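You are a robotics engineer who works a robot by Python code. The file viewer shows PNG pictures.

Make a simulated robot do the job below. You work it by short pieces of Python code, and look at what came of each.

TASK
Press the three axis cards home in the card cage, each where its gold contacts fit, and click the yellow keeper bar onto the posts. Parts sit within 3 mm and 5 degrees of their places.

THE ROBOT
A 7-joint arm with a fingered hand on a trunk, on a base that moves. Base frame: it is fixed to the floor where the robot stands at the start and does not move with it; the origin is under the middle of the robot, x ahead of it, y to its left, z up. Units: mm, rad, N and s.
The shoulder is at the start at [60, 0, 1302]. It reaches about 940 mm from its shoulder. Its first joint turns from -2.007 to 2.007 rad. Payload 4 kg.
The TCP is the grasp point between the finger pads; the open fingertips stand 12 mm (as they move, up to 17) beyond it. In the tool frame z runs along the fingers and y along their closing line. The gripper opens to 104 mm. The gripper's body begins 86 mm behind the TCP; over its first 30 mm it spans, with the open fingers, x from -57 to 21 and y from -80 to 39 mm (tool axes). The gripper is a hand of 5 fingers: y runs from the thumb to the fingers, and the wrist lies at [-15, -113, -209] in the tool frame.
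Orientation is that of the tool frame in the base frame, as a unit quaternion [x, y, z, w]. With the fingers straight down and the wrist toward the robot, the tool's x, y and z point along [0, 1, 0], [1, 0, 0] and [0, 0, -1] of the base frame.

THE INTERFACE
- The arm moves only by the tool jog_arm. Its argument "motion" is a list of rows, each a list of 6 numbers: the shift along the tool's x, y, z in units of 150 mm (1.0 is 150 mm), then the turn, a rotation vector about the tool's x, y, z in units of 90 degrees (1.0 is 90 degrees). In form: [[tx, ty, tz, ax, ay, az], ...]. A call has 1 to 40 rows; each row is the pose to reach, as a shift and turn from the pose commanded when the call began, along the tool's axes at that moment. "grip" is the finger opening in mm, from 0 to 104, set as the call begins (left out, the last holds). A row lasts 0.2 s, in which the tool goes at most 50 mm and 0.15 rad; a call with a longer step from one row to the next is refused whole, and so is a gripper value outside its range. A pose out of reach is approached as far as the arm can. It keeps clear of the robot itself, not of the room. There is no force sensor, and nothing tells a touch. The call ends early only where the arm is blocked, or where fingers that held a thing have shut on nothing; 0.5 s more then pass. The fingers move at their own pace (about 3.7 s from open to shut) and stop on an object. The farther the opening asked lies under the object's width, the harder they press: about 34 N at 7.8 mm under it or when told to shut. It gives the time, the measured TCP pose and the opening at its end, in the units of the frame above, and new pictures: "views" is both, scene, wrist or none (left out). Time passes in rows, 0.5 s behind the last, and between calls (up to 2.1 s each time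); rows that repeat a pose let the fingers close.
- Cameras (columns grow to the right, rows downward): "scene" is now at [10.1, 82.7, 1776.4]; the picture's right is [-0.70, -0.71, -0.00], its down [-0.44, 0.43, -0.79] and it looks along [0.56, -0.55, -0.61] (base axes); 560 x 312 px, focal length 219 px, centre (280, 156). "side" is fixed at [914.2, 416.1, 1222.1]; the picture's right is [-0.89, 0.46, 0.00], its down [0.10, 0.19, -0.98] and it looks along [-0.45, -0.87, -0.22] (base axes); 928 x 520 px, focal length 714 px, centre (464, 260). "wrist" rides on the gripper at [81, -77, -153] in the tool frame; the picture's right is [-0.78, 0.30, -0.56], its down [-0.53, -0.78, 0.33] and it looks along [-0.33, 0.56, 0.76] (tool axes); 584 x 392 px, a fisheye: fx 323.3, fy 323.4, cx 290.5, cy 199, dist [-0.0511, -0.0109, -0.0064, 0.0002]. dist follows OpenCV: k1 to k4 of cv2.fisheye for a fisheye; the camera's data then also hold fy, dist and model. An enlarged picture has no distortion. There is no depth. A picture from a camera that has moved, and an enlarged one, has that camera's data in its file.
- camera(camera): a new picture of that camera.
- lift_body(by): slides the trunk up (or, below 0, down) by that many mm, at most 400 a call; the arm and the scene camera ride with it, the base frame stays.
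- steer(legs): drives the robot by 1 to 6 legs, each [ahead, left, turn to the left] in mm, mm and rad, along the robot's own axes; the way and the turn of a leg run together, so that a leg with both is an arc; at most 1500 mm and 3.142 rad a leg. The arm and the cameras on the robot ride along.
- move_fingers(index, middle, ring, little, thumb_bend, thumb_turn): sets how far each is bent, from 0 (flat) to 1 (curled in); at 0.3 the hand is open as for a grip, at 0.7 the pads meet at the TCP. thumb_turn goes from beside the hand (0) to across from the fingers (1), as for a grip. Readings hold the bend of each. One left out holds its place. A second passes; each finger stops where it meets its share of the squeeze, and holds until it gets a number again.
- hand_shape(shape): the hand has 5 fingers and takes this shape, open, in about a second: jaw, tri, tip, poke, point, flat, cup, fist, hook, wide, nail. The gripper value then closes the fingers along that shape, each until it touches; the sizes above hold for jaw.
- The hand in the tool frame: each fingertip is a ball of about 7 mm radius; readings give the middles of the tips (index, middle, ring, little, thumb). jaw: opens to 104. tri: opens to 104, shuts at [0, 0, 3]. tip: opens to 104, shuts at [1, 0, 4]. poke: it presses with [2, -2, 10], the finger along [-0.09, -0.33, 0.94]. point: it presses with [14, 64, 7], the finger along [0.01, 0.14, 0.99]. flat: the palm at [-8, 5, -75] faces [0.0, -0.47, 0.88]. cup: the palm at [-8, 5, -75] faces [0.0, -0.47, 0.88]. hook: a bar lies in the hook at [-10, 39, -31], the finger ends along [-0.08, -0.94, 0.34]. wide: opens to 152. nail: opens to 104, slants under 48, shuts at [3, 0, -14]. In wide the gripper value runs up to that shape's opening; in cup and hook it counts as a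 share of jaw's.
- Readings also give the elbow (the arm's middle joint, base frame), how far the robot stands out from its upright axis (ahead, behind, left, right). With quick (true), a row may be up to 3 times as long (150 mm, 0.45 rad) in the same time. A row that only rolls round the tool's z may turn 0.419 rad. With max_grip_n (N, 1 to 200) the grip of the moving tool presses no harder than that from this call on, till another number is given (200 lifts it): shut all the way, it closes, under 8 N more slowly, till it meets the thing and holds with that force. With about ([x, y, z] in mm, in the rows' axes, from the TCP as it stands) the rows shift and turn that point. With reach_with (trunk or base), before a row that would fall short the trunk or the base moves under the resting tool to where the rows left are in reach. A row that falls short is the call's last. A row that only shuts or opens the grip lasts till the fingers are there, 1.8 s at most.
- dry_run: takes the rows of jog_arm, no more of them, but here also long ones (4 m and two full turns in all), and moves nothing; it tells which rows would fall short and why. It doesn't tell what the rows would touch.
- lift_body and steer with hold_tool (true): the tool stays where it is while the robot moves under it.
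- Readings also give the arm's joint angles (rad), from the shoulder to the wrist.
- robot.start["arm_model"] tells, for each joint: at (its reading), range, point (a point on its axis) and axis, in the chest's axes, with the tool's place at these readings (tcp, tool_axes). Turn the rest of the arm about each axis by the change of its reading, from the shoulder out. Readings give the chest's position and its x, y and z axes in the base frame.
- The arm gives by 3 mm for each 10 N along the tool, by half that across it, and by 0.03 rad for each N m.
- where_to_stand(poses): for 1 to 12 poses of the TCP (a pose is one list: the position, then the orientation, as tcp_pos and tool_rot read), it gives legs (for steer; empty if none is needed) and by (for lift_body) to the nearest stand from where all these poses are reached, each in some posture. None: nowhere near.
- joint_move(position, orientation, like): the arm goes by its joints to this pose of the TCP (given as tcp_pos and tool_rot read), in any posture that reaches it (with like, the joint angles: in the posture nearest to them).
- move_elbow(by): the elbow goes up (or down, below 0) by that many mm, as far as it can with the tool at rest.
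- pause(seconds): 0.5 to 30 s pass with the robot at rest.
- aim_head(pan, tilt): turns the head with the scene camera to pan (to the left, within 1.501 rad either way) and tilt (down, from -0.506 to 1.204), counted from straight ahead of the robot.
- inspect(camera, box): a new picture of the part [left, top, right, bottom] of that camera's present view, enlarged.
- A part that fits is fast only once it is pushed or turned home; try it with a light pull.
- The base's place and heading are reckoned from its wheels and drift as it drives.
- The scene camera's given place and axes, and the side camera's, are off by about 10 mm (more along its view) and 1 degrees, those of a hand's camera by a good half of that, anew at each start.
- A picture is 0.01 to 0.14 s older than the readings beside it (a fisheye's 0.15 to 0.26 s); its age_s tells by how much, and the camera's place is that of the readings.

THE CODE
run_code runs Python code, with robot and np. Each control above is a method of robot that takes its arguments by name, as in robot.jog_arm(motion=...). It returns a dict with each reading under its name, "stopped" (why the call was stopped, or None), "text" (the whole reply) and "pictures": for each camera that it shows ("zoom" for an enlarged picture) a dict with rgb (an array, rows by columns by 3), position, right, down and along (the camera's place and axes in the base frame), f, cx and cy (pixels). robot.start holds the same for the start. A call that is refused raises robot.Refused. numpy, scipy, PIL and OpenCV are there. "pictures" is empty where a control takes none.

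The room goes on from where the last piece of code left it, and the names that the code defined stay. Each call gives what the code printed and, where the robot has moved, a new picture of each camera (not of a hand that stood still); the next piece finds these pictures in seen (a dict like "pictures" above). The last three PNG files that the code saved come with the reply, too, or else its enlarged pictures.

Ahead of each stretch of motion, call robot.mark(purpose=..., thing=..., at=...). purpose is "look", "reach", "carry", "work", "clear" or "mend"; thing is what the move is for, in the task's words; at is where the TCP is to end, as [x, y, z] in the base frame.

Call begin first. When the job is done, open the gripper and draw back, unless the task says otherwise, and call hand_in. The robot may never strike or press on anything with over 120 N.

Request:
begin()

```text
The code runs in /workdir/runs/start0.
t: 0.0
tcp_pos: [175.1, -399.7, 1202.7]
tool_rot: [0.707, 0.707, 0.0, -0.001]
grip_width: 103.7
shape: jaw
bend: [0.3, 0.3, 0.3, 0.3, 0.3, 0.97]
fingertips: [[6.5, 57.7, 3.5], [-11.1, 59.6, 3.5], [-27.5, 59.3, -0.5], [-42.3, 56.7, -18.7], [-0.1, -59.3, 1.9]]
joint angles: [1.96, 0.436, 0.485, 1.824, 0.553, 0.965, -1.847]
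elbow: [4.7, -136.5, 1620.0]
trunk travel left (down, up): [-882.0, 108.0]
robot x, y, heading: [-2.2, 1.5, -0.003]
stands out: [276.0, 276.0, 276.0, 467.0]
chest position: [0.5, -1.5, 1301.0]
chest axes: [[1.0, 0.0, 0.0001], [0.0, 1.0, 0.0007], [-0.0001, -0.0007, 1.0]]
head pan, tilt: [-0.777, 0.66]
at 0 s; pictures: scene, wrist, side
```

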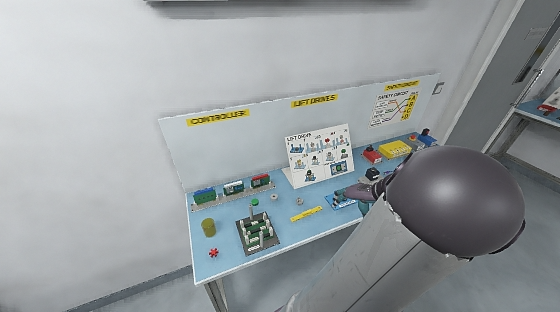

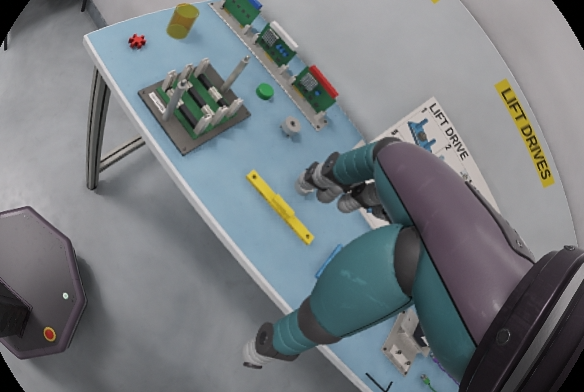

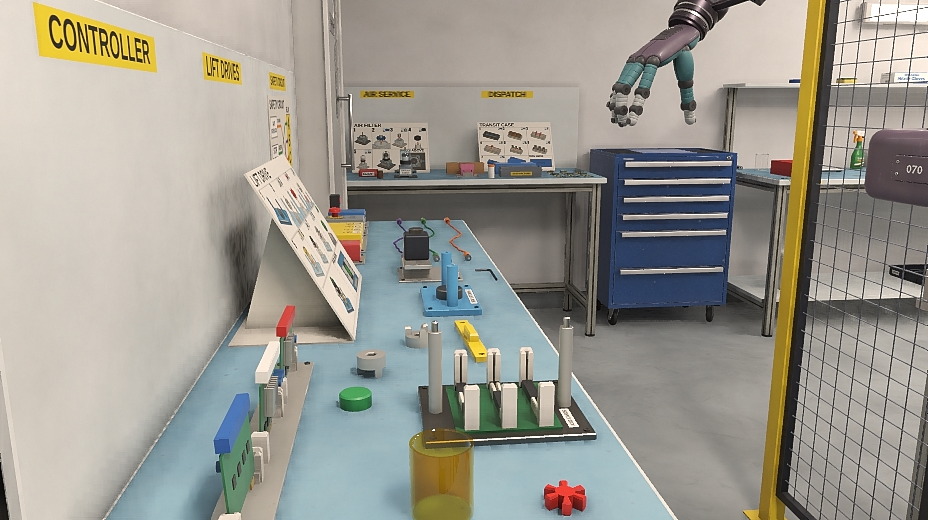

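```python
from PIL import Image
import json
print({k:v for k,v in robot.start.items() if k not in('pictures','text')})
for k,p in robot.start['pictures'].items():
    print(k,{a:b for a,b in p.items() if a!='rgb'})
def sv(p,n): Image.fromarray(p['rgb']).save(n)
z1=robot.inspect(camera='side',box=[400,300,620,460])['pictures']['zoom']
z2=robot.inspect(camera='side',box=[180,290,360,520])['pictures']['zoom']
z3=robot.inspect(camera='scene',box=[180,165,330,265])['pictures']['zoom']
for z in (z1,z2,z3): print(z['rgb'].shape,{a:b for a,b in z.items() if a!='rgb'})
```

```text
{'stopped': None, 't': 0.0, 'tcp_pos': [175.1, -399.7, 1202.7], 'tool_rot': [0.707, 0.707, 0.0, -0.001], 'grip_width': 103.7, 'shape': 'jaw', 'bend': [0.3, 0.3, 0.3, 0.3, 0.3, 0.97], 'fingertips': [[6.5, 57.7, 3.5], [-11.1, 59.6, 3.5], [-27.5, 59.3, -0.5], [-42.3, 56.7, -18.7], [-0.1, -59.3, 1.9]], 'joint angles': [1.96, 0.436, 0.485, 1.824, 0.553, 0.965, -1.847], 'elbow': [4.7, -136.5, 1620.0], 'trunk travel left (down, up)': [-882.0, 108.0], 'robot x, y, heading': [-2.2, 1.5, -0.003], 'stands out': [276.0, 276.0, 276.0, 467.0], 'chest position': [0.5, -1.5, 1301.0], 'chest axes': [[1.0, 0.0, 0.0001], [0.0, 1.0, 0.0007], [-0.0001, -0.0007, 1.0]], 'head pan, tilt': [-0.777, 0.66], 'arm_model': {'at': [1.96, 0.43651, 0.48503, 1.82439, 0.55275, 0.96552, -1.84691], 'range': [[-1.95477, 1.95477], [-0.31416, 2.70526], [-2.56563, 2.56563], [0.03491, 2.6529], [-2.86234, 2.86234], [-2.00713, 2.00713], [-3.00197, 3.00197]], 'point': [[60.1, 0.8, -99.9], [60.1, 0.9, 0.1], [43.3, -40.1, 95.3], [4.0, -135.8, 317.4], [22.3, -224.4, 251.4], [61.1, -412.8, 111.3], [103.2, -412.9, 55.4]], 'axis': [[-0.0001, -0.0007, -1.0], [0.9252, -0.3794, 0.0002], [-0.1603, -0.3905, 0.9065], [0.9789, 0.0553, 0.1969], [0.1632, -0.7916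, -0.5888], [0.7684, -0.2724, 0.5791], [0.6018, -0.0006, -0.7987]], 'slides': [False, False, False, False, False, False, False], 'tcp': [174.6, -398.0, -97.9], 'tool_axes': [[0.0001, 1.0, -0.0007], [1.0, -0.0001, -0.0001], [-0.0001, -0.0007, -1.0]]}}
scene {'position': array([  10.1,   82.7, 1776.4]), 'right': array([-7.005e-01, -7.137e-01, -6.000e-04]), 'down': array([-0.4372,  0.4298, -0.79  ]), 'along': array([ 0.5641, -0.5531, -0.6131]), 'f': 218.7, 'cx': 280.0, 'cy': 156.0, 'age_s': 0.101}
wrist {'position': array([  96.9, -318.3, 1355.7]), 'right': array([ 0.2957, -0.7766,  0.5564]), 'down': array([-0.7777, -0.5339, -0.3319]), 'along': array([ 0.5547, -0.3345, -0.7618]), 'f': 323.3, 'cx': 290.5, 'cy': 199.0, 'fy': 323.4, 'dist': array([-0.0511, -0.0109, -0.0064,  0.0002]), 'model': 'fisheye', 'age_s': 0.229}
side {'position': array([ 914.2,  416.1, 1222.1]), 'right': array([-0.8898,  0.4563,  0.    ]), 'down': array([ 0.0984,  0.1919, -0.9765]), 'along': array([-0.4456, -0.8689, -0.2157]), 'f': 714.3, 'cx': 464.0, 'cy': 260.0, 'age_s': 0.104}
(520, 928, 3) {'position': array([ 914.2,  416.1, 1222.1]), 'right': array([-0.8898,  0.4563,  0.    ]), 'down': array([ 0.0984,  0.1919, -0.9765]), 'along': array([-0.4456, -0.8689, -0.2157]), 'f': 2321.6, 'cx': 314.5, 'cy': -130.0, 'age_s': 0.104}
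(520, 928, 3) {'position': array([ 914.2,  416.1, 1222.1]), 'right': array([-0.8898,  0.4563,  0.    ]), 'down': array([ 0.0984,  0.1919, -0.9765]), 'along': array([-0.4456, -0.8689, -0.2157]), 'f': 1615.0, 'cx': 902.6, 'cy': -67.8, 'age_s': 0.104}
(312, 560, 3) {'position': array([  10.1,   82.7, 1776.4]), 'right': array([-7.005e-01, -7.137e-01, -6.000e-04]), 'down': array([-0.4372,  0.4298, -0.79  ]), 'along': array([ 0.5641, -0.5531, -0.6131]), 'f': 682.4, 'cx': 358.0, 'cy': -28.1, 'age_s': 0.101}
at 0 s; pictures: 002_zoom.png, 003_zoom.png, 004_zoom.png
```

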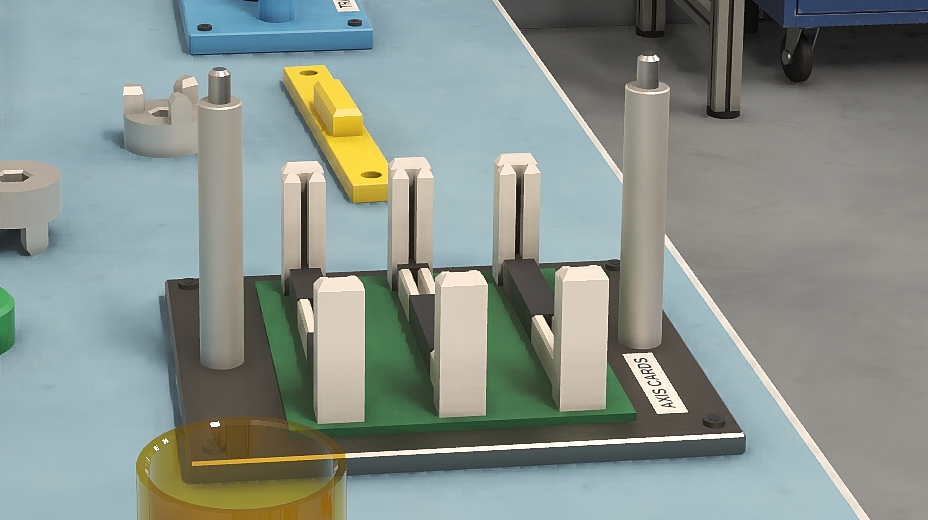

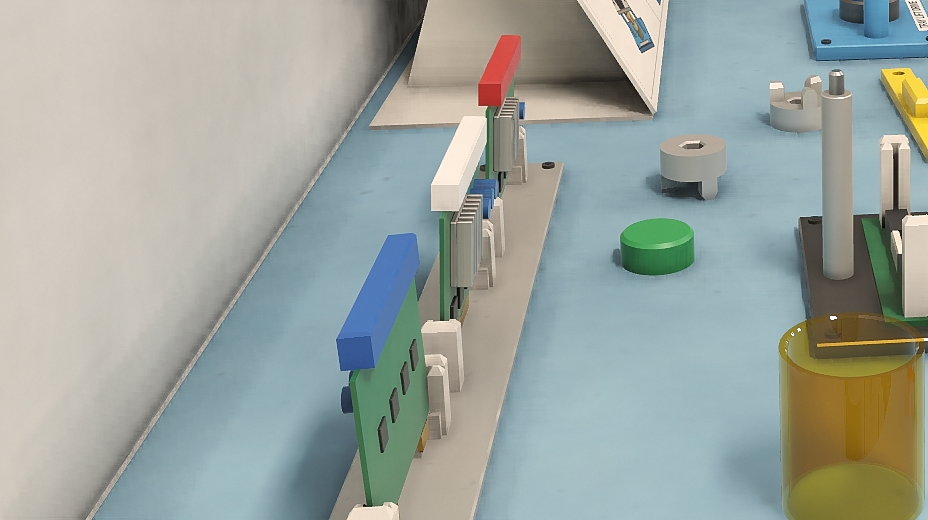

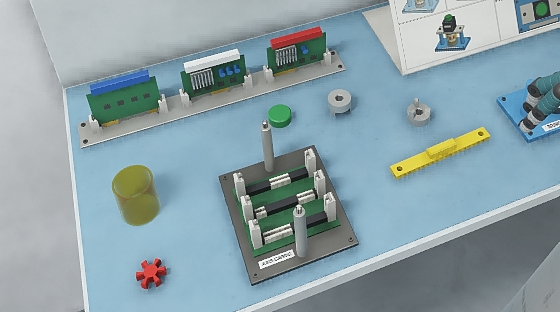

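```python
zs={}
def zoom(cam,box,name=None):
    z=robot.inspect(camera=cam,box=box)['pictures']['zoom']
    if name: zs[name]=z
    return z
def up(z,n,s=2):
    im=Image.fromarray(z['rgb']); im.resize((im.width*s,im.height*s),Image.LANCZOS).save(n)
up(zoom('scene',[188,165,280,216],'s_rack'),'a.png')
up(zoom('scene',[215,200,305,256],'s_cage'),'b.png')
up(zoom('wrist',[130,45,260,160],'w_cage'),'c.png')
```

```text
at 0 s; pictures: a.png, b.png, c.png
```

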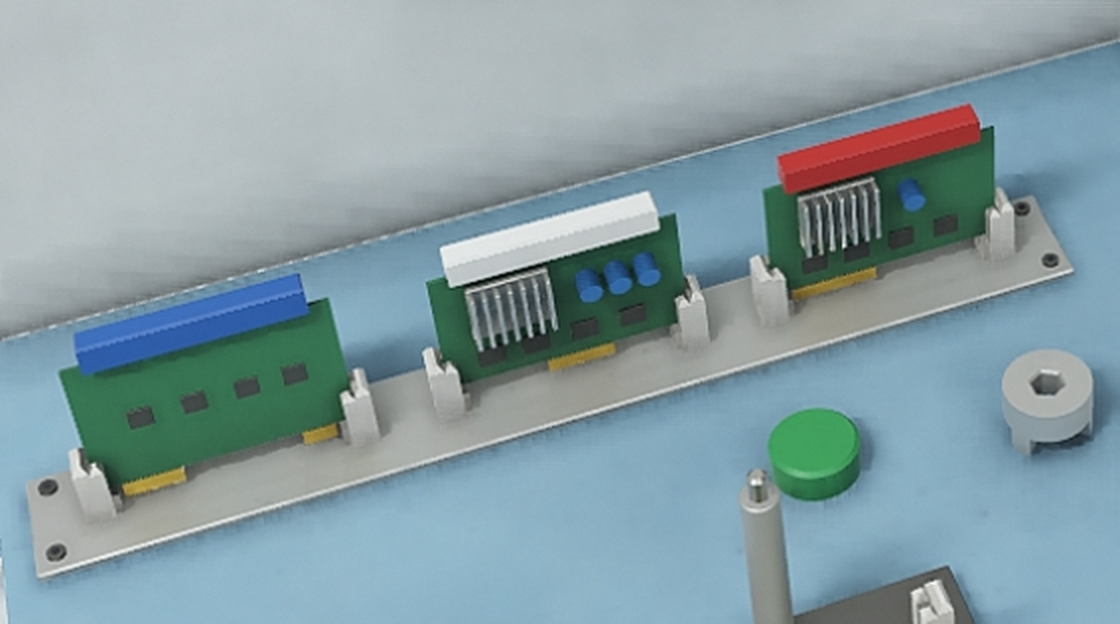

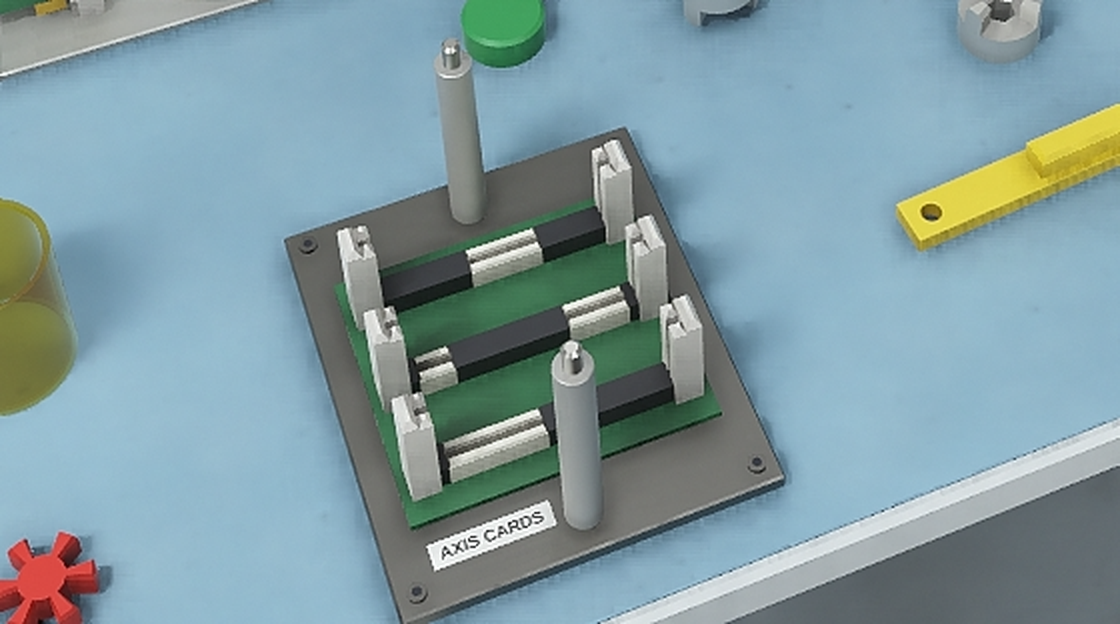

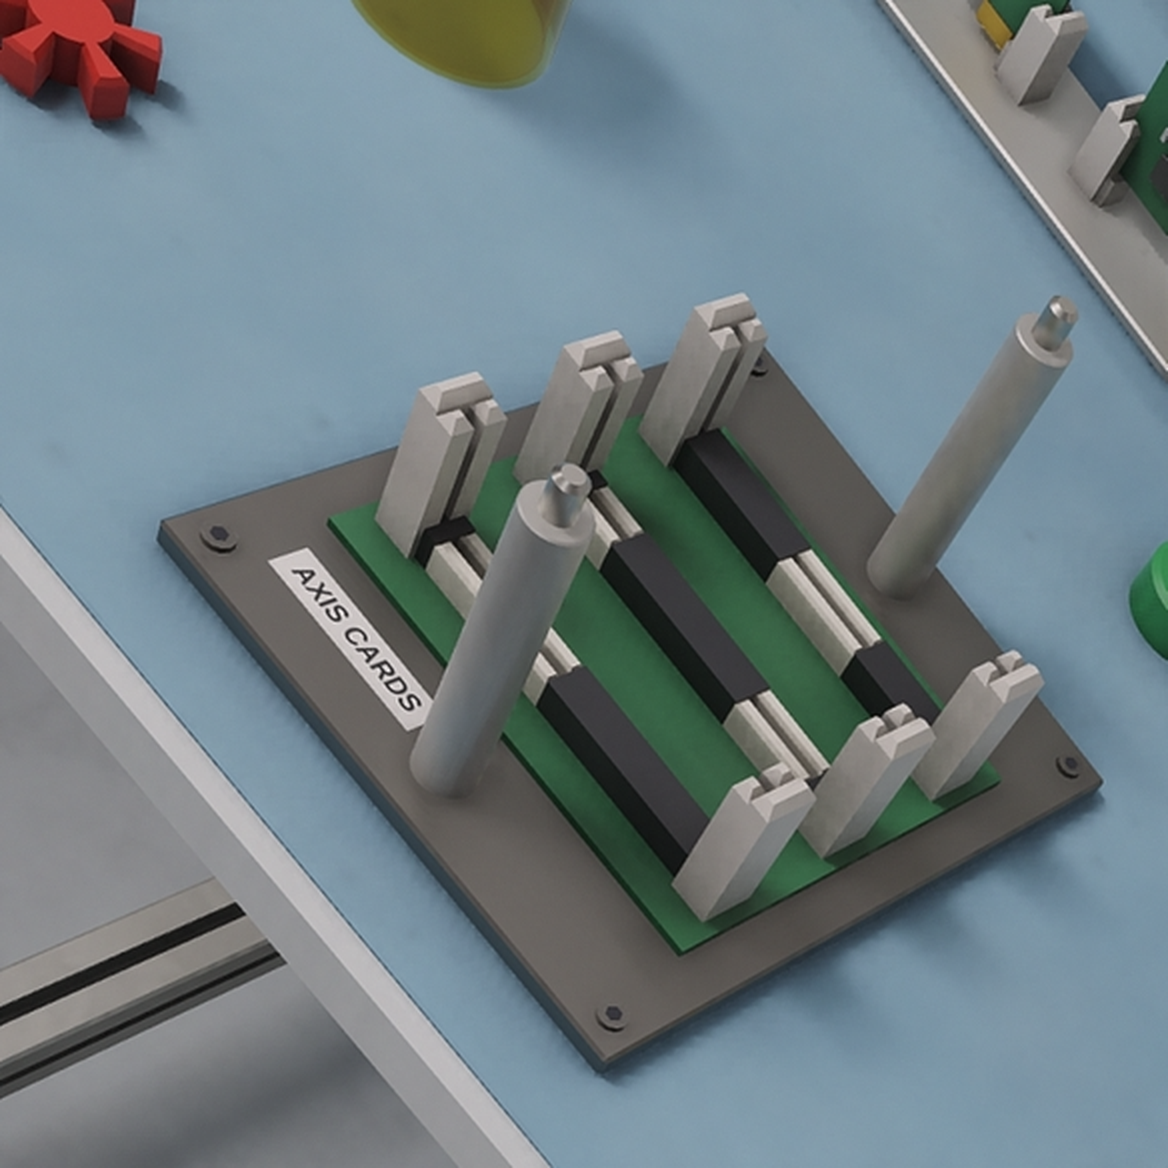

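```python
up(zoom('wrist',[205,0,345,135],'w_rack'),'a.png')
up(zoom('wrist',[230,160,330,255],'w_bar'),'b.png')
up(zoom('scene',[265,190,345,235],'s_bar'),'c.png')
for k,z in zs.items(): print(k,z['rgb'].shape,{a:b for a,b in z.items() if a!='rgb'})
```

```text
s_rack (312, 560, 3) {'position': array([  10.1,   82.7, 1776.4]), 'right': array([-7.005e-01, -7.137e-01, -6.000e-04]), 'down': array([-0.4372,  0.4298, -0.79  ]), 'along': array([ 0.5641, -0.5531, -0.6131]), 'f': 1331.3, 'cx': 560.0, 'cy': -54.0, 'age_s': 0.101}
s_cage (312, 560, 3) {'position': array([  10.1,   82.7, 1776.4]), 'right': array([-7.005e-01, -7.137e-01, -6.000e-04]), 'down': array([-0.4372,  0.4298, -0.79  ]), 'along': array([ 0.5641, -0.5531, -0.6131]), 'f': 1218.5, 'cx': 391.4, 'cy': -245.1, 'age_s': 0.101}
w_cage (584, 584, 3) {'position': array([  96.9, -318.3, 1355.7]), 'right': array([ 0.2957, -0.7766,  0.5564]), 'down': array([-0.7777, -0.5339, -0.3319]), 'along': array([ 0.5547, -0.3345, -0.7618]), 'f': 1116.3, 'cx': 690.0, 'cy': 690.7, 'age_s': 0.229}
w_rack (584, 584, 3) {'position': array([  96.9, -318.3, 1355.7]), 'right': array([ 0.2957, -0.7766,  0.5564]), 'down': array([-0.7777, -0.5339, -0.3319]), 'along': array([ 0.5547, -0.3345, -0.7618]), 'f': 1052.5, 'cx': 356.2, 'cy': 795.4, 'age_s': 0.229}
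w_bar (584, 584, 3) {'position': array([  96.9, -318.3, 1355.7]), 'right': array([ 0.2957, -0.7766,  0.5564]), 'down': array([-0.7777, -0.5339, -0.3319]), 'along': array([ 0.5547, -0.3345, -0.7618]), 'f': 1846.3, 'cx': 354.5, 'cy': 241.1, 'age_s': 0.229}
s_bar (312, 560, 3) {'position': array([  10.1,   82.7, 1776.4]), 'right': array([-7.005e-01, -7.137e-01, -6.000e-04]), 'down': array([-0.4372,  0.4298, -0.79  ]), 'along': array([ 0.5641, -0.5531, -0.6131]), 'f': 1516.4, 'cx': 106.7, 'cy': -235.7, 'age_s': 0.101}
at 0 s; pictures: a.png, b.png, c.png
```

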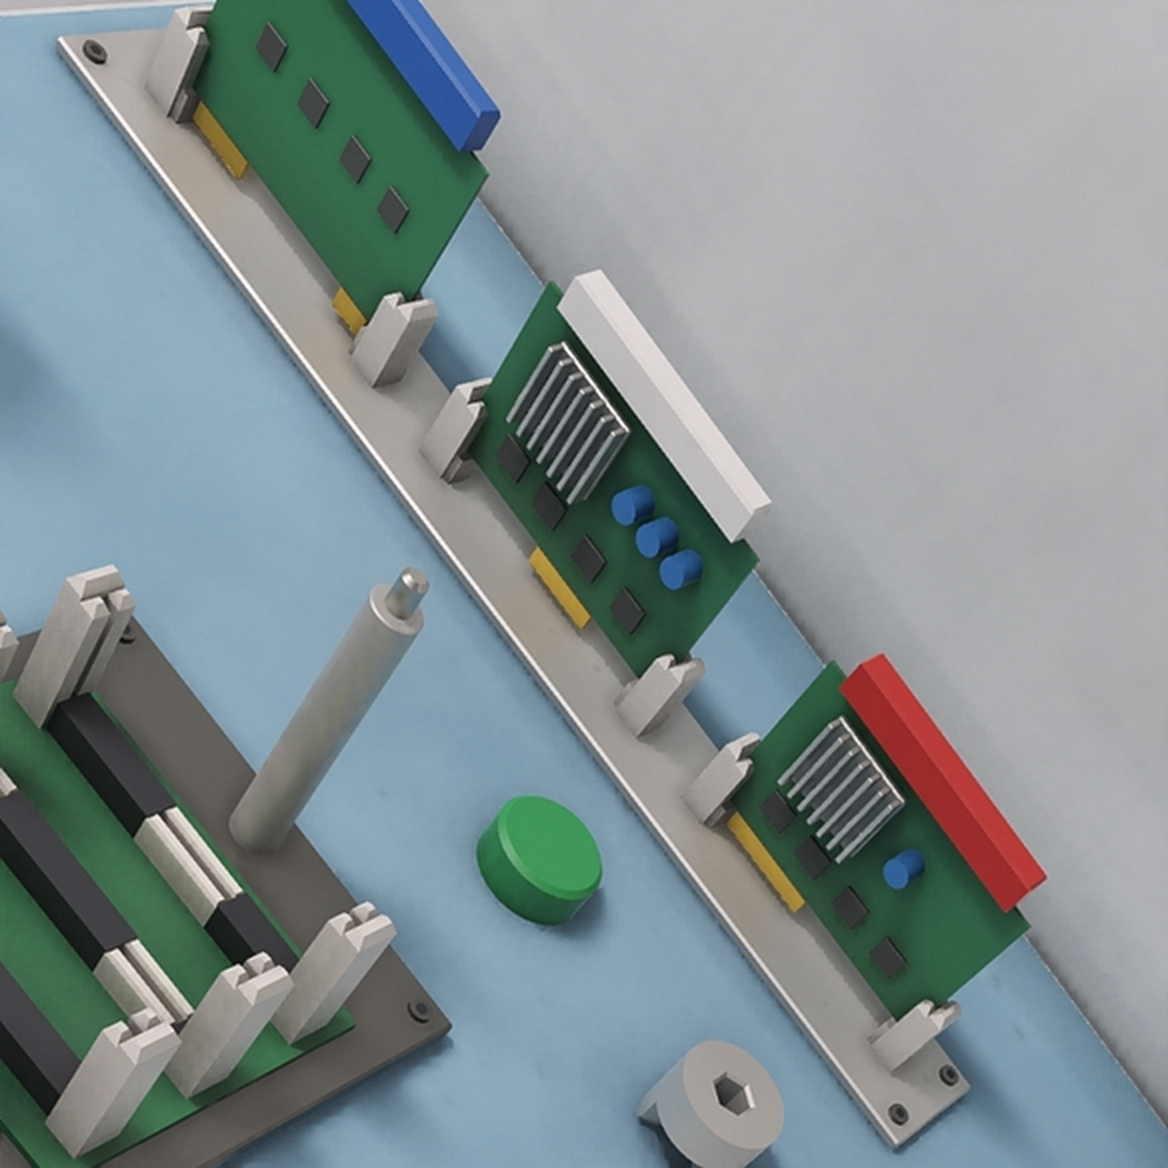

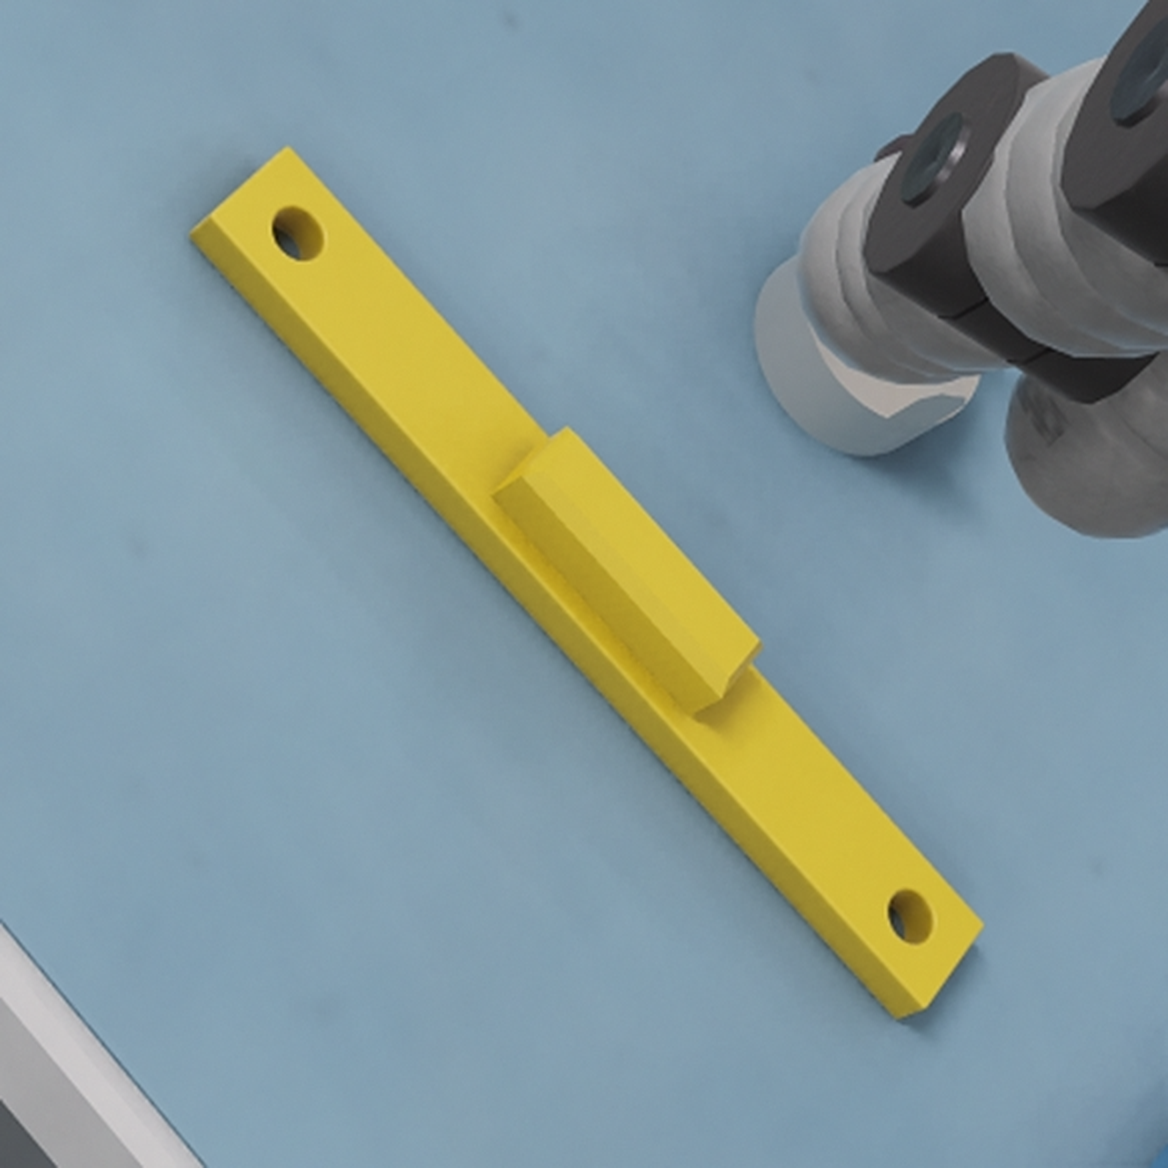

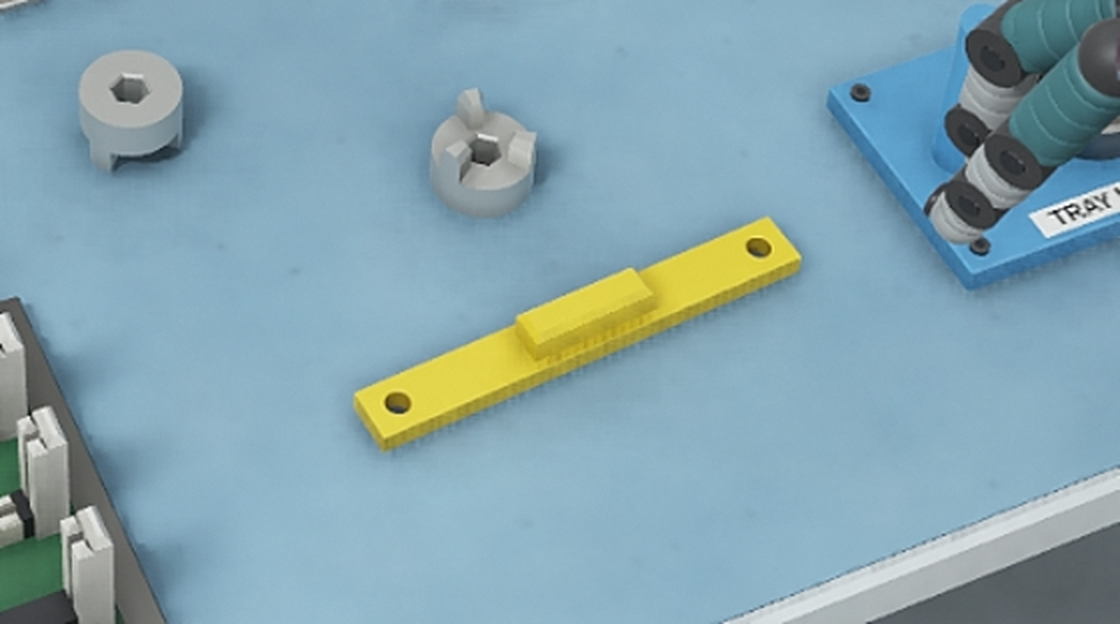

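```python
from scipy.spatial.transform import Rotation as Rot
from scipy.optimize import least_squares
np.set_printoptions(precision=2,suppress=True,linewidth=160)
zs['d_cage']=z1; zs['d_rack']=z2
def camR(z):
    M=np.array([z['right'],z['down'],z['along']]).T
    U,_,Vt=np.linalg.svd(M); return U@Vt
def ray(z,u,v):
    d=camR(z)@np.array([(u-z['cx'])/z['f'],(v-z['cy'])/z['f'],1]); return np.array(z['position']),d/np.linalg.norm(d)
def tri(rs):
    A=sum(np.eye(3)-np.outer(d,d) for o,d in rs); b=sum((np.eye(3)-np.outer(d,d))@o for o,d in rs)
    p=np.linalg.solve(A,b); return p,np.array([np.linalg.norm(np.cross(p-o,d)) for o,d in rs])
obs={
'cNL':[('w_cage',218/2,536/2),('s_cage',418/2,592/2),('d_cage',713,419)],
'cNR':[('w_cage',612/2,1015/2),('s_cage',757/2,464/2),('d_cage',613,264)],
'cFR':[('w_cage',1070/2,765/2),('d_cage',187,283)],
'cFL':[('s_cage',308/2,244/2),('d_cage',213,446)],
'pF':[('w_cage',1062/2,308/2),('s_cage',450/2,47/2),('d_cage',219,70)],
'pN':[('w_cage',570/2,480/2),('s_cage',572/2,349/2),('d_cage',648,57)],
'rNL':[('w_rack',95/2,50/2),('s_rack',56/2,551/2)],
'rNR':[('w_rack',898/2,1112/2),('s_rack',1050/2,260/2),('d_rack',548,165)],
'rFR':[('w_rack',949/2,1073/2),('s_rack',1022/2,208/2)],
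'hL':[('w_bar',298/2,233/2),('s_bar',397/2,402/2),('d_cage',371,175)],
'hR':[('w_bar',910/2,916/2),('s_bar',758/2,247/2),('d_cage',309,72)],
'redTNL':[('w_rack',861/2,662/2),('s_rack',783/2,168/2),('d_rack',499,84)],
'redTFR':[('w_rack',1046/2,878/2),('s_rack',971/2,104/2),('d_rack',502,36)],
'whTNL':[('w_rack',577/2,277/2),('s_rack',445/2,261/2),('d_rack',456,184)],
'whTFR':[('w_rack',771/2,503/2),('s_rack',650/2,191/2),('d_rack',463,117)],
'blTFR':[('w_rack',500/2,112/2),('s_rack',299/2,274/2),('d_rack',388,235)],
'blTNL':[('s_rack',77/2,350/2),('d_rack',371,337)],
}
for k,o in obs.items():
    print(k,*tri([ray(zs[n],u,v) for n,u,v in o]))
```

```text
cNL [ 461.88 -168.03  867.07] [7.09 9.73 4.26]
cNR [ 410.65 -300.84  865.51] [ 6.92 10.7   4.59]
cFR [ 569.6  -368.84  868.3 ] [1.95 1.95]
cFL [ 619.97 -223.62  870.09] [4.21 4.21]
pF [ 587.86 -293.67  975.21] [6.87 8.37 2.5 ]
pN [ 444.17 -237.47  974.21] [6.55 8.71 3.5 ]
rNL [ 859.55 -105.94  849.3 ] [5. 5.]
rNR [ 676.64 -528.42  862.72] [7.33 8.91 1.76]
rFR [ 714.61 -543.93  859.02] [7.95 7.95]
hL [ 444.79 -441.05  864.62] [ 7.34 10.21  3.25]
hR [ 398.29 -590.51  864.1 ] [ 7.42 11.    3.77]
redTNL [ 730.05 -418.76  955.6 ] [6.27 6.4  1.09]
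redTFR [ 705.66 -508.02  955.82] [6.94 7.73 0.93]
whTNL [ 783.62 -279.07  956.69] [6.69 6.59 2.1 ]
whTFR [ 759.83 -367.7   957.03] [6.69 7.08 1.06]
blTFR [ 821.05 -230.94  957.7 ] [7.23 7.22 1.95]
blTNL [ 841.54 -134.75  960.85] [0.05 0.05]
at 0 s; pictures: none, as the robot has not moved
```

```python
up(zoom('side',[570,0,790,135],'d_hand0'),'a.png',2)
up(zoom('scene',[320,165,400,220],'s_hand0'),'b.png',2)
up(zoom('wrist',[200,130,440,385],'w_hand0'),'c.png',2)
```

```text
at 0 s; pictures: a.png, b.png, c.png
```

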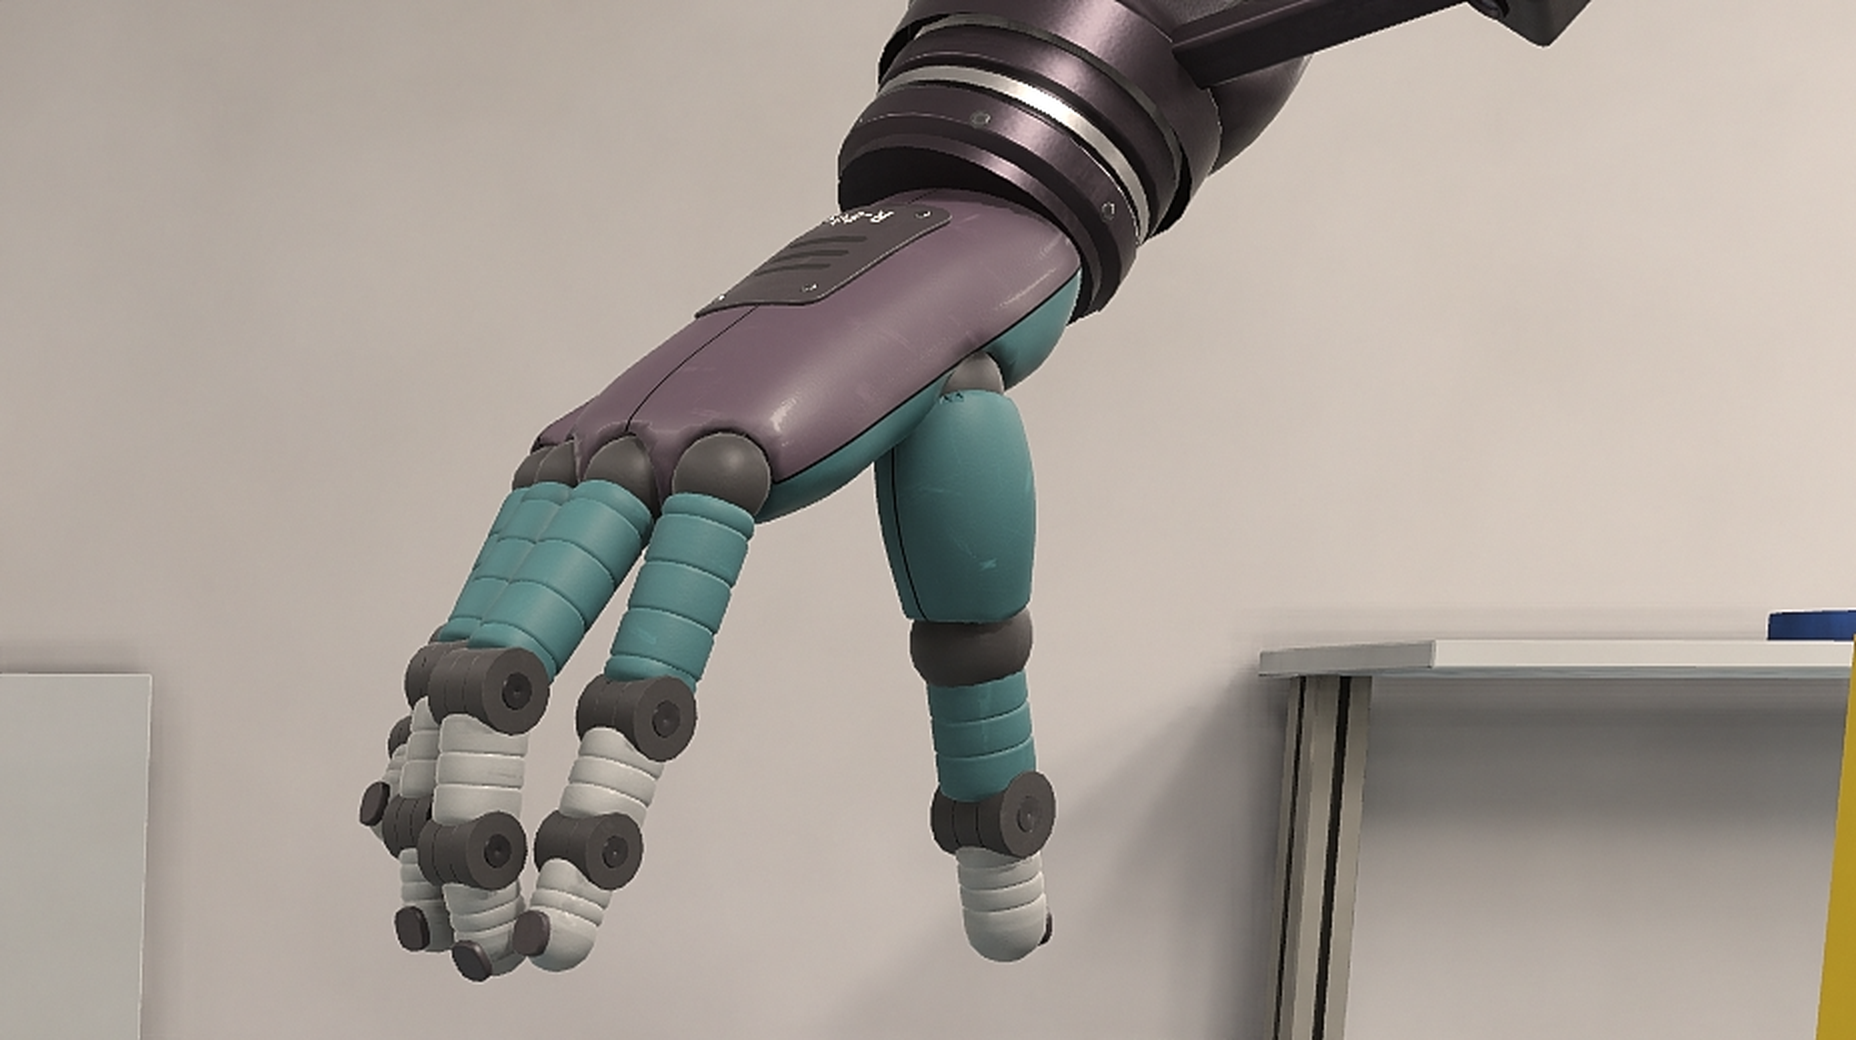

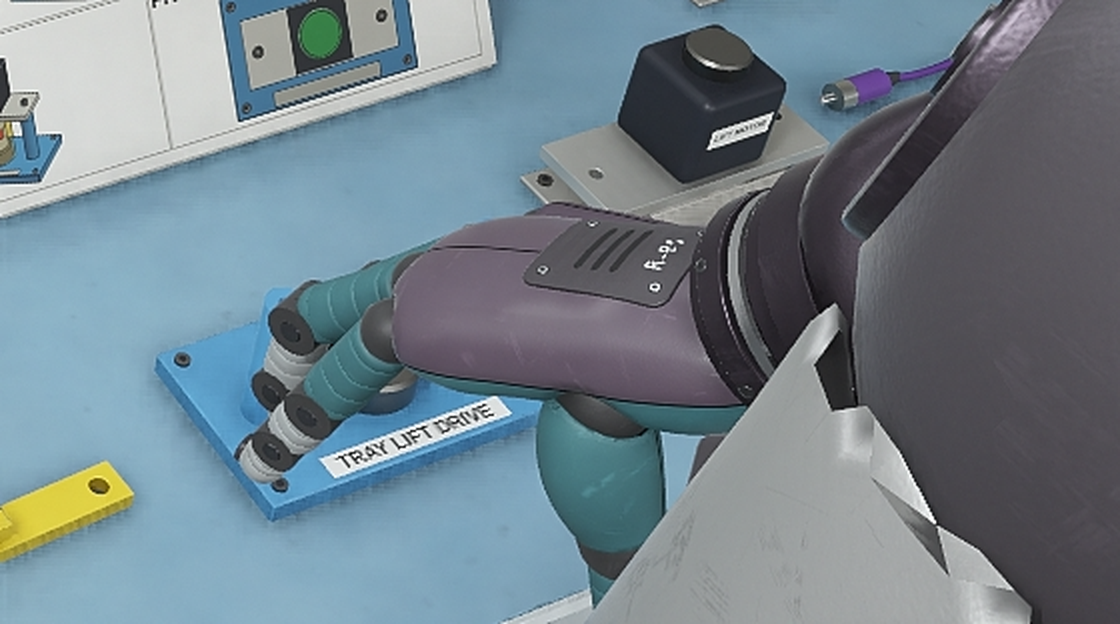

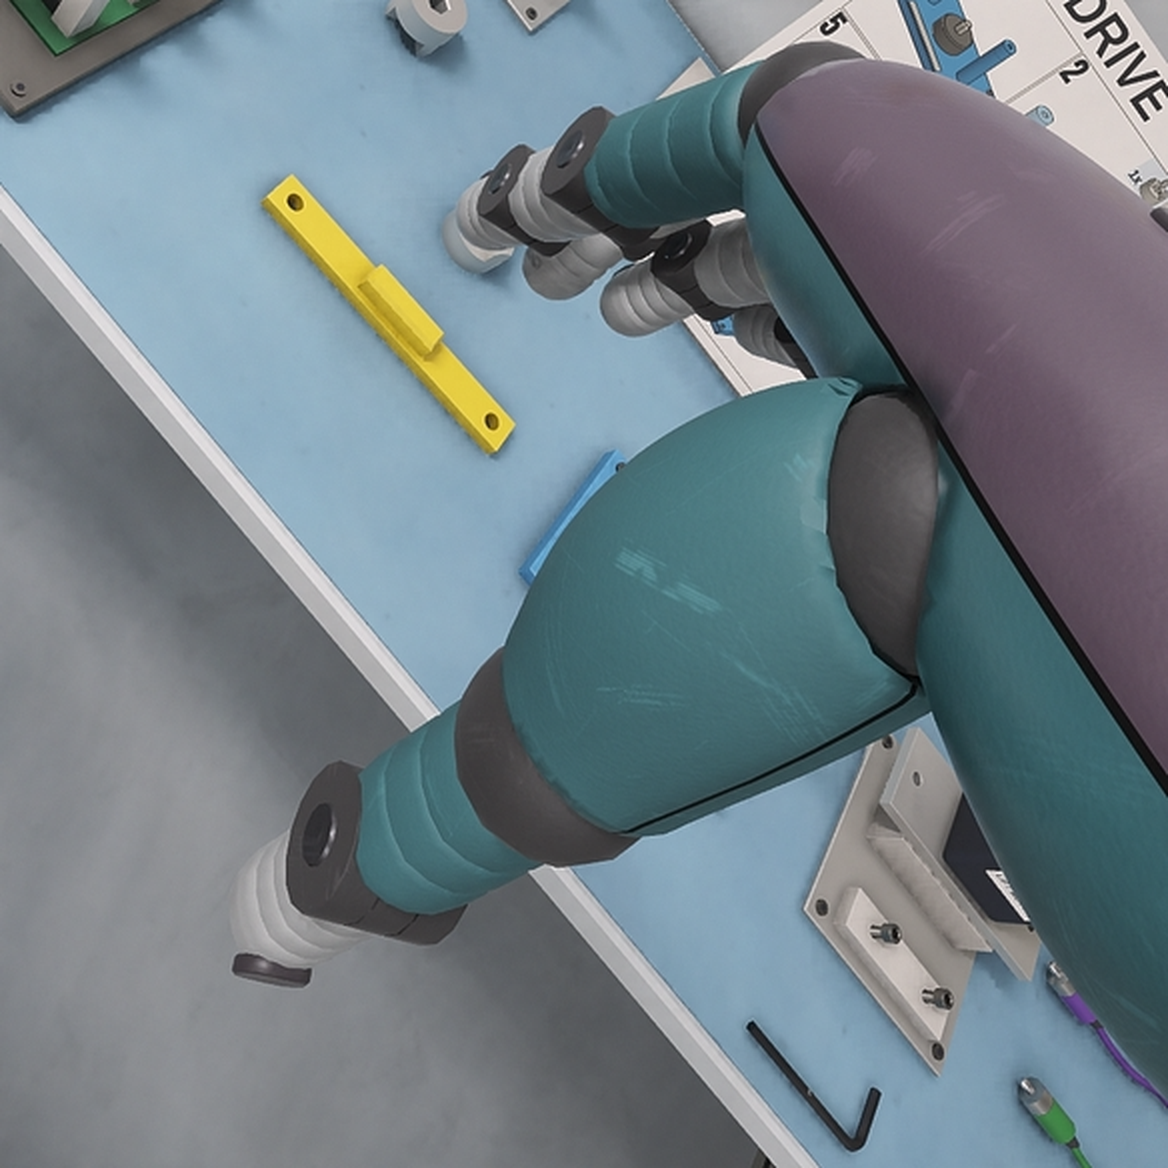

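```python
def Rq(q): return Rot.from_quat(q).as_matrix()
st0=robot.start
def tipsW(r): return np.array(r['tcp_pos'])+np.array(r['fingertips'])@Rq(r['tool_rot']).T
T0=tipsW(st0)
known=[('d_hand0',1003/2,923/2,T0[4],1.),('d_hand0',558/2,938/2,T0[0],1.),('d_hand0',493/2,943/2,T0[1],1.),
('w_hand0',283/2,915/2,T0[4],0.8),('w_hand0',487/2,222/2,T0[0],0.7),('w_hand0',556/2,267/2,T0[1],0.5),('w_hand0',632/2,305/2,T0[2],0.5),('s_hand0',260/2,461/2,T0[0],1.)]
CAM={'w':0,'s':1,'d':2}
cerr=np.zeros((3,6))
def campose(n,ce=None):
    ce=cerr if ce is None else ce
    z=zs[n]; e=ce[CAM[n[0]]]; R=camR(z)
    return np.array(z['position'])+R@e[:3], R@Rot.from_rotvec(e[3:]).as_matrix()
def proj(n,P,ce=None):
    o,R=campose(n,ce); z=zs[n]; q=(np.atleast_2d(P)-o)@R
    return np.c_[z['cx']+z['f']*q[:,0]/q[:,2], z['cy']+z['f']*q[:,1]/q[:,2]], q[:,2]
def cray(n,u,v):
    o,R=campose(n); z=zs[n]; d=R@np.array([(u-z['cx'])/z['f'],(v-z['cy'])/z['f'],1]); return o,d/np.linalg.norm(d)
def onz(n,u,v,h):
    o,d=cray(n,u,v); return o+d*(h-o[2])/d[2]
for n,u,v,P,s in known: print(n,proj(n,P)[0]*2,u*2,v*2)
keys=list(obs)
P0=np.array([tri([ray(zs[n],u,v) for n,u,v in obs[k]])[0] for k in keys])
def res(x):
    ce=x[:18].reshape(3,6); P=dict(zip(keys,x[18:].reshape(-1,3))); r=[]
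    for k in keys:
        for n,u,v in obs[k]:
            p,d=proj(n,P[k],ce); r+=list((p[0]-[u,v])*d[0]/zs[n]['f']/0.5)
    for n,u,v,Q,s in known:
        p,d=proj(n,Q,ce); r+=list((p[0]-[u,v])*d[0]/zs[n]['f']/s)
    r+=list(ce[0]/[4,4,5,.007,.007,.007])+list(ce[1]/[7,7,10,.012,.012,.012])+list(ce[2]/[7,7,10,.012,.012,.012])
    for g in (['cNL','cNR','cFR','cFL'],['pF','pN'],['rNL','rNR','rFR'],['hL','hR'],['redTNL','redTFR','whTNL','whTFR','blTFR','blTNL']):
        h=np.array([P[k][2] for k in g]); r+=list((h-h.mean())/0.2)
    r+=list(((P['pF']+P['pN'])/2-(P['cNL']+P['cNR']+P['cFR']+P['cFL'])/4)[:2]/0.2)
    return np.array(r)
s=least_squares(res,np.r_[np.zeros(18),P0.ravel()],x_scale='jac',loss='soft_l1')
cerr=s.x[:18].reshape(3,6); print(cerr[:,:3],np.degrees(cerr[:,3:]),s.cost)
C=np.linalg.inv(s.jac.T@s.jac); sd=np.sqrt(np.diag(C))
PT=dict(zip(keys,s.x[18:].reshape(-1,3)))
for i,k in enumerate(keys): print(k,PT[k],sd[18+3*i:21+3*i])
print(s.fun)
```

```text
d_hand0 [[1004.21  899.39]] 1003.0 923.0
d_hand0 [[553.23 915.52]] 558.0 938.0
d_hand0 [[482.94 913.87]] 493.0 943.0
w_hand0 [[295.67 892.2 ]] 283.0 915.0
w_hand0 [[487.61 207.71]] 487.0 222.0
w_hand0 [[560.05 251.43]] 556.0 267.0
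w_hand0 [[635.65 291.42]] 632.0 305.0
s_hand0 [[267.11 412.77]] 260.0 461.0
[[ 1.46 -2.27  0.72]
 [ 5.75 -3.72 13.69]
 [-5.81 -2.68 -3.65]] [[ 0.09 -0.17 -0.14]
 [ 0.43 -0.23 -0.79]
 [ 0.07  0.21  0.07]] 22.870032295384725
cNL [ 462.   -174.21  871.7 ] [2.21 1.86 2.42]
cNR [ 411.81 -305.71  871.63] [1.82 1.22 2.41]
cFR [ 571.53 -367.28  871.59] [2.72 1.7  2.43]
cFL [ 621.73 -235.24  871.62] [3.09 2.15 2.43]
pF [ 589.03 -298.13  979.71] [2.84 1.83 1.82]
pN [ 444.37 -242.85  979.73] [1.98 1.47 1.8 ]
rNL [ 840.24 -111.79  868.13] [4.65 3.39 2.59]
rNR [ 679.38 -531.    868.1 ] [3.44 2.28 2.58]
rFR [ 714.4  -544.73  868.14] [3.75 2.46 2.59]
hL [ 447.14 -444.73  870.83] [1.99 1.3  2.35]
hR [ 401.85 -593.16  870.86] [1.95 1.67 2.34]
redTNL [ 731.84 -421.07  960.43] [3.7  2.33 2.14]
redTFR [ 708.4  -510.31  960.56] [3.57 2.29 2.12]
whTNL [ 784.86 -282.32  960.46] [4.07 2.64 2.13]
whTFR [ 761.96 -370.85  960.62] [3.89 2.42 2.13]
blTFR [ 822.6  -234.7   960.56] [4.34 2.88 2.14]
blTNL [ 844.73 -146.12  960.5 ] [4.57 3.24 2.14]
[-0.3   0.82 -0.44  0.18 -0.17  0.35 -0.17  0.38 -0.47 -0.97  1.35  0.16  0.03 -0.47  0.53 -0.33 -0.33  0.09  0.32 -0.28  0.51 -0.14  0.31 -1.78  0.29  1.3
  0.11  0.31 -0.02 -0.44 -0.3   0.16  0.01  0.1  -0.08  0.01 -0.06  0.1  -0.24 -0.41  0.27 -0.12 -0.21  0.57 -0.39 -0.24 -0.27 -0.08  0.12  0.15 -0.32 -0.4
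 -0.22 -0.23  0.42  0.19 -0.33  0.03  0.98 -1.99  0.39  2.91 -0.15 -1.22 -0.38  0.12  0.17 -0.14 -0.17  0.22  0.67 -2.37  0.68  2.35 -0.29 -0.53  0.03  1.04
 -0.49 -0.13  0.09  1.08 -0.46  0.21  0.11 -1.21  0.25  1.   -0.01  1.49 -0.74 -1.37  0.31  0.09 -0.07  0.5  -1.06 -0.78  0.47 -0.12 -0.89 -0.06  0.19 -0.6
  0.14  0.24  0.94  0.71  0.37 -0.57  0.14  0.22 -0.43 -0.35  0.82 -0.53  1.37  0.62 -0.34 -1.15 -0.83 -0.38 -0.37  0.11  0.3   0.1   0.34 -0.02 -0.22 -0.1
 -0.04  0.04  0.03 -0.11  0.09 -0.07  0.07 -0.46  0.17 -0.31  0.47  0.22 -0.09 -0.35  0.61]
at 0 s; pictures: none, as the robot has not moved
```

```python
yaw=np.radians(-20.95); Cc=np.array([516.7,-270.5,0])
def RB(y): return Rot.from_euler('z',y).as_matrix()
toB=lambda P:(np.array(P)-Cc)@RB(yaw)
frB=lambda P:Cc+np.array(P)@RB(yaw).T
for k in keys: print(k,toB(PT[k]))
def T(*o): 
    p,e=tri([cray(*a) for a in o]); return toB(p),e
print('plate NR top',T(('w_cage',603/2,1056/2),('s_cage',786/2,478/2)))
print('plate NL top',T(('w_cage',163/2,520/2),('d_cage',745,433)))
print('plate NL bot',T(('w_cage',157/2,543/2),('d_cage',745,453)))
print('plate FR top',T(('w_cage',1104/2,782/2),('d_cage',166,280),('s_cage',626/2,127/2)))
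print('wall',toB(onz('s_rack',0,338/2,863)),toB(onz('s_rack',1120/2,40/2,863)),toB(onz('d_rack',95,515,863)),toB(onz('d_rack',400,60,863)))
print('edge',toB(onz('d_cage',865,518,863)),toB(onz('d_cage',495,5,863)))
print('white pcb TL',T(('w_rack',550/2,283/2),('s_rack',427/2,283/2)))
print('white pcb TR',T(('w_rack',759/2,562/2),('s_rack',676/2,215/2)))
print('red pcb TL',T(('w_rack',830/2,661/2),('s_rack',764/2,190/2)))
print('red pcb TR',T(('w_rack',1029/2,929/2),('s_rack',995/2,127/2)))
def onA(n,u,v,a):
    o,d=cray(n,u,v); o=toB(o); d=d@RB(yaw); return o+d*(a-o[0])/d[0]
def onB(n,u,v,b):
    o,d=cray(n,u,v); o=toB(o); d=d@RB(yaw); return o+d*(b-o[1])/d[1]
for nm,u,v in [('wg TL',538,547),('wg BL',529,561),('wg BR',583,629),('wg TR',592,617),('rg BL',725,823),('rg BR',795,911),('bg1 BL',192,119),('bg1 BR',239,180),('bg2 BL',332,303),('w pcb TL',550,283),('w pcb TR',759,562)]:
    print(nm,onA('w_rack',u/2,v/2,259))
print('handle bottom',onA('w_rack',557/2,304/2,254.7),onA('w_rack',733/2,542/2,254.7))
print('guide NL top',T(('w_cage',432/2,387/2),('d_cage',600,266)),T(('w_cage',476/2,373/2),('d_cage',566,268)))
print('guide ML top',T(('w_cage',575/2,344/2),('d_cage',479,272)),T(('w_cage',616/2,331/2),('d_cage',445,274)))
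print('guide FL top',T(('w_cage',707/2,305/2),('d_cage',357,277)),T(('w_cage',745/2,293/2),('d_cage',322,279)))
print('bar corners',[toB(onz('w_bar',u/2,v/2,870.8)) for u,v in[(288,147),(210,215),(984,925),(926,1006)]])
print('bar bottom',T(('w_bar',190/2,236/2),('s_bar',384/2,451/2),('d_cage',388,201)))
print('bar grip top',T(('w_bar',568/2,427/2),('s_bar',518/2,317/2)),T(('w_bar',762/2,644/2),('s_bar',631/2,267/2)))
```

```text
cNL [-85.51  70.37 871.7 ]
cNR [-85.37 -70.38 871.63]
cFR [ 85.81 -70.78 871.59]
cFL [ 85.49  70.48 871.62]
pF [ 77.43   0.06 979.71]
pN [-77.44  -0.04 979.73]
rNL [245.4  263.9  868.13]
rNR [ 245.07 -185.11  868.1 ]
rFR [ 282.68 -185.41  868.14]
hL [  -2.67 -187.58  870.83]
hR [   8.11 -342.4   870.86]
redTNL [254.75 -63.69 960.43]
redTFR [ 264.77 -155.42  960.56]
whTNL [254.66  84.84 960.46]
whTFR [264.93  -6.02 960.62]
blTFR [272.88 142.81 960.56]
blTNL [261.88 233.44 960.5 ]
plate NR top (array([-96.48, -78.33, 874.03]), array([0.77, 0.77]))
plate NL top (array([-93.7 ,  79.01, 870.71]), array([0.6, 0.6]))
plate NL bot (array([-94.29,  78.51, 863.03]), array([0.46, 0.46]))
plate FR top (array([ 93.85, -79.53, 869.44]), array([0.25, 0.06, 0.31]))
wall [386.61 276.54 863.  ] [ 384.81 -280.09  863.  ] [385.55 178.22 863.  ] [ 383.11 -443.3   863.  ]
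edge [-119.63  127.33  863.  ] [-115.29 -483.4   863.  ]
white pcb TL (array([260.87,  93.69, 946.3 ]), array([0.15, 0.15]))
white pcb TR (array([261.08, -15.6 , 946.43]), array([0.38, 0.38]))
red pcb TL (array([259.98, -55.3 , 947.16]), array([0.28, 0.28]))
red pcb TR (array([ 260.11, -164.9 ,  947.03]), array([0.01, 0.01]))
wg TL [259.    46.95 880.77]
wg BL [259.    46.74 874.04]
wg BR [259.    16.98 874.99]
wg TR [259.    16.97 881.22]
rg BL [259.   -65.91 873.51]
rg BR [ 259.   -105.68  874.81]
bg1 BL [259.   230.49 872.75]
bg1 BR [259.   205.54 873.09]
bg2 BL [259.   155.27 873.18]
w pcb TL [259.    92.94 947.36]
w pcb TR [259.   -16.42 948.17]
handle bottom [254.7   85.37 947.62] [254.7   -6.9  947.58]
guide NL top (array([-47.89,  59.05, 924.44]), array([0.49, 0.49])) (array([-35.82,  59.23, 924.49]), array([0.21, 0.21]))
guide ML top (array([ -6.19,  59.21, 924.18]), array([0.57, 0.57])) (array([  5.89,  59.3 , 924.33]), array([0.08, 0.08]))
guide FL top (array([ 35.54,  58.98, 924.3 ]), array([0.38, 0.38])) (array([ 47.79,  59.01, 924.48]), array([0.11, 0.11]))
bar corners [array([   7.01, -175.56,  870.8 ]), array([ -14.19, -176.73,  870.8 ]), array([  19.62, -353.71,  870.8 ]), array([  -1.22, -355.02,  870.8 ])]
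bar bottom (array([ -11.14, -178.08,  860.24]), array([1.34, 1.3 , 2.28]))
bar grip top (array([   7.07, -239.98,  881.85]), array([0.38, 0.38])) (array([  11.71, -289.1 ,  880.79]), array([0.14, 0.14]))
at 0 s; pictures: none, as the robot has not moved
```

```python
up(zoom('side',[420,310,580,400],'d_top'),'a.png',2)
up(zoom('side',[420,360,580,450],'d_bot'),'b.png',2)
up(zoom('wrist',[155,55,215,115],'w_guides'),'c.png',2)
```

```text
at 0 s; pictures: a.png, b.png, c.png
```

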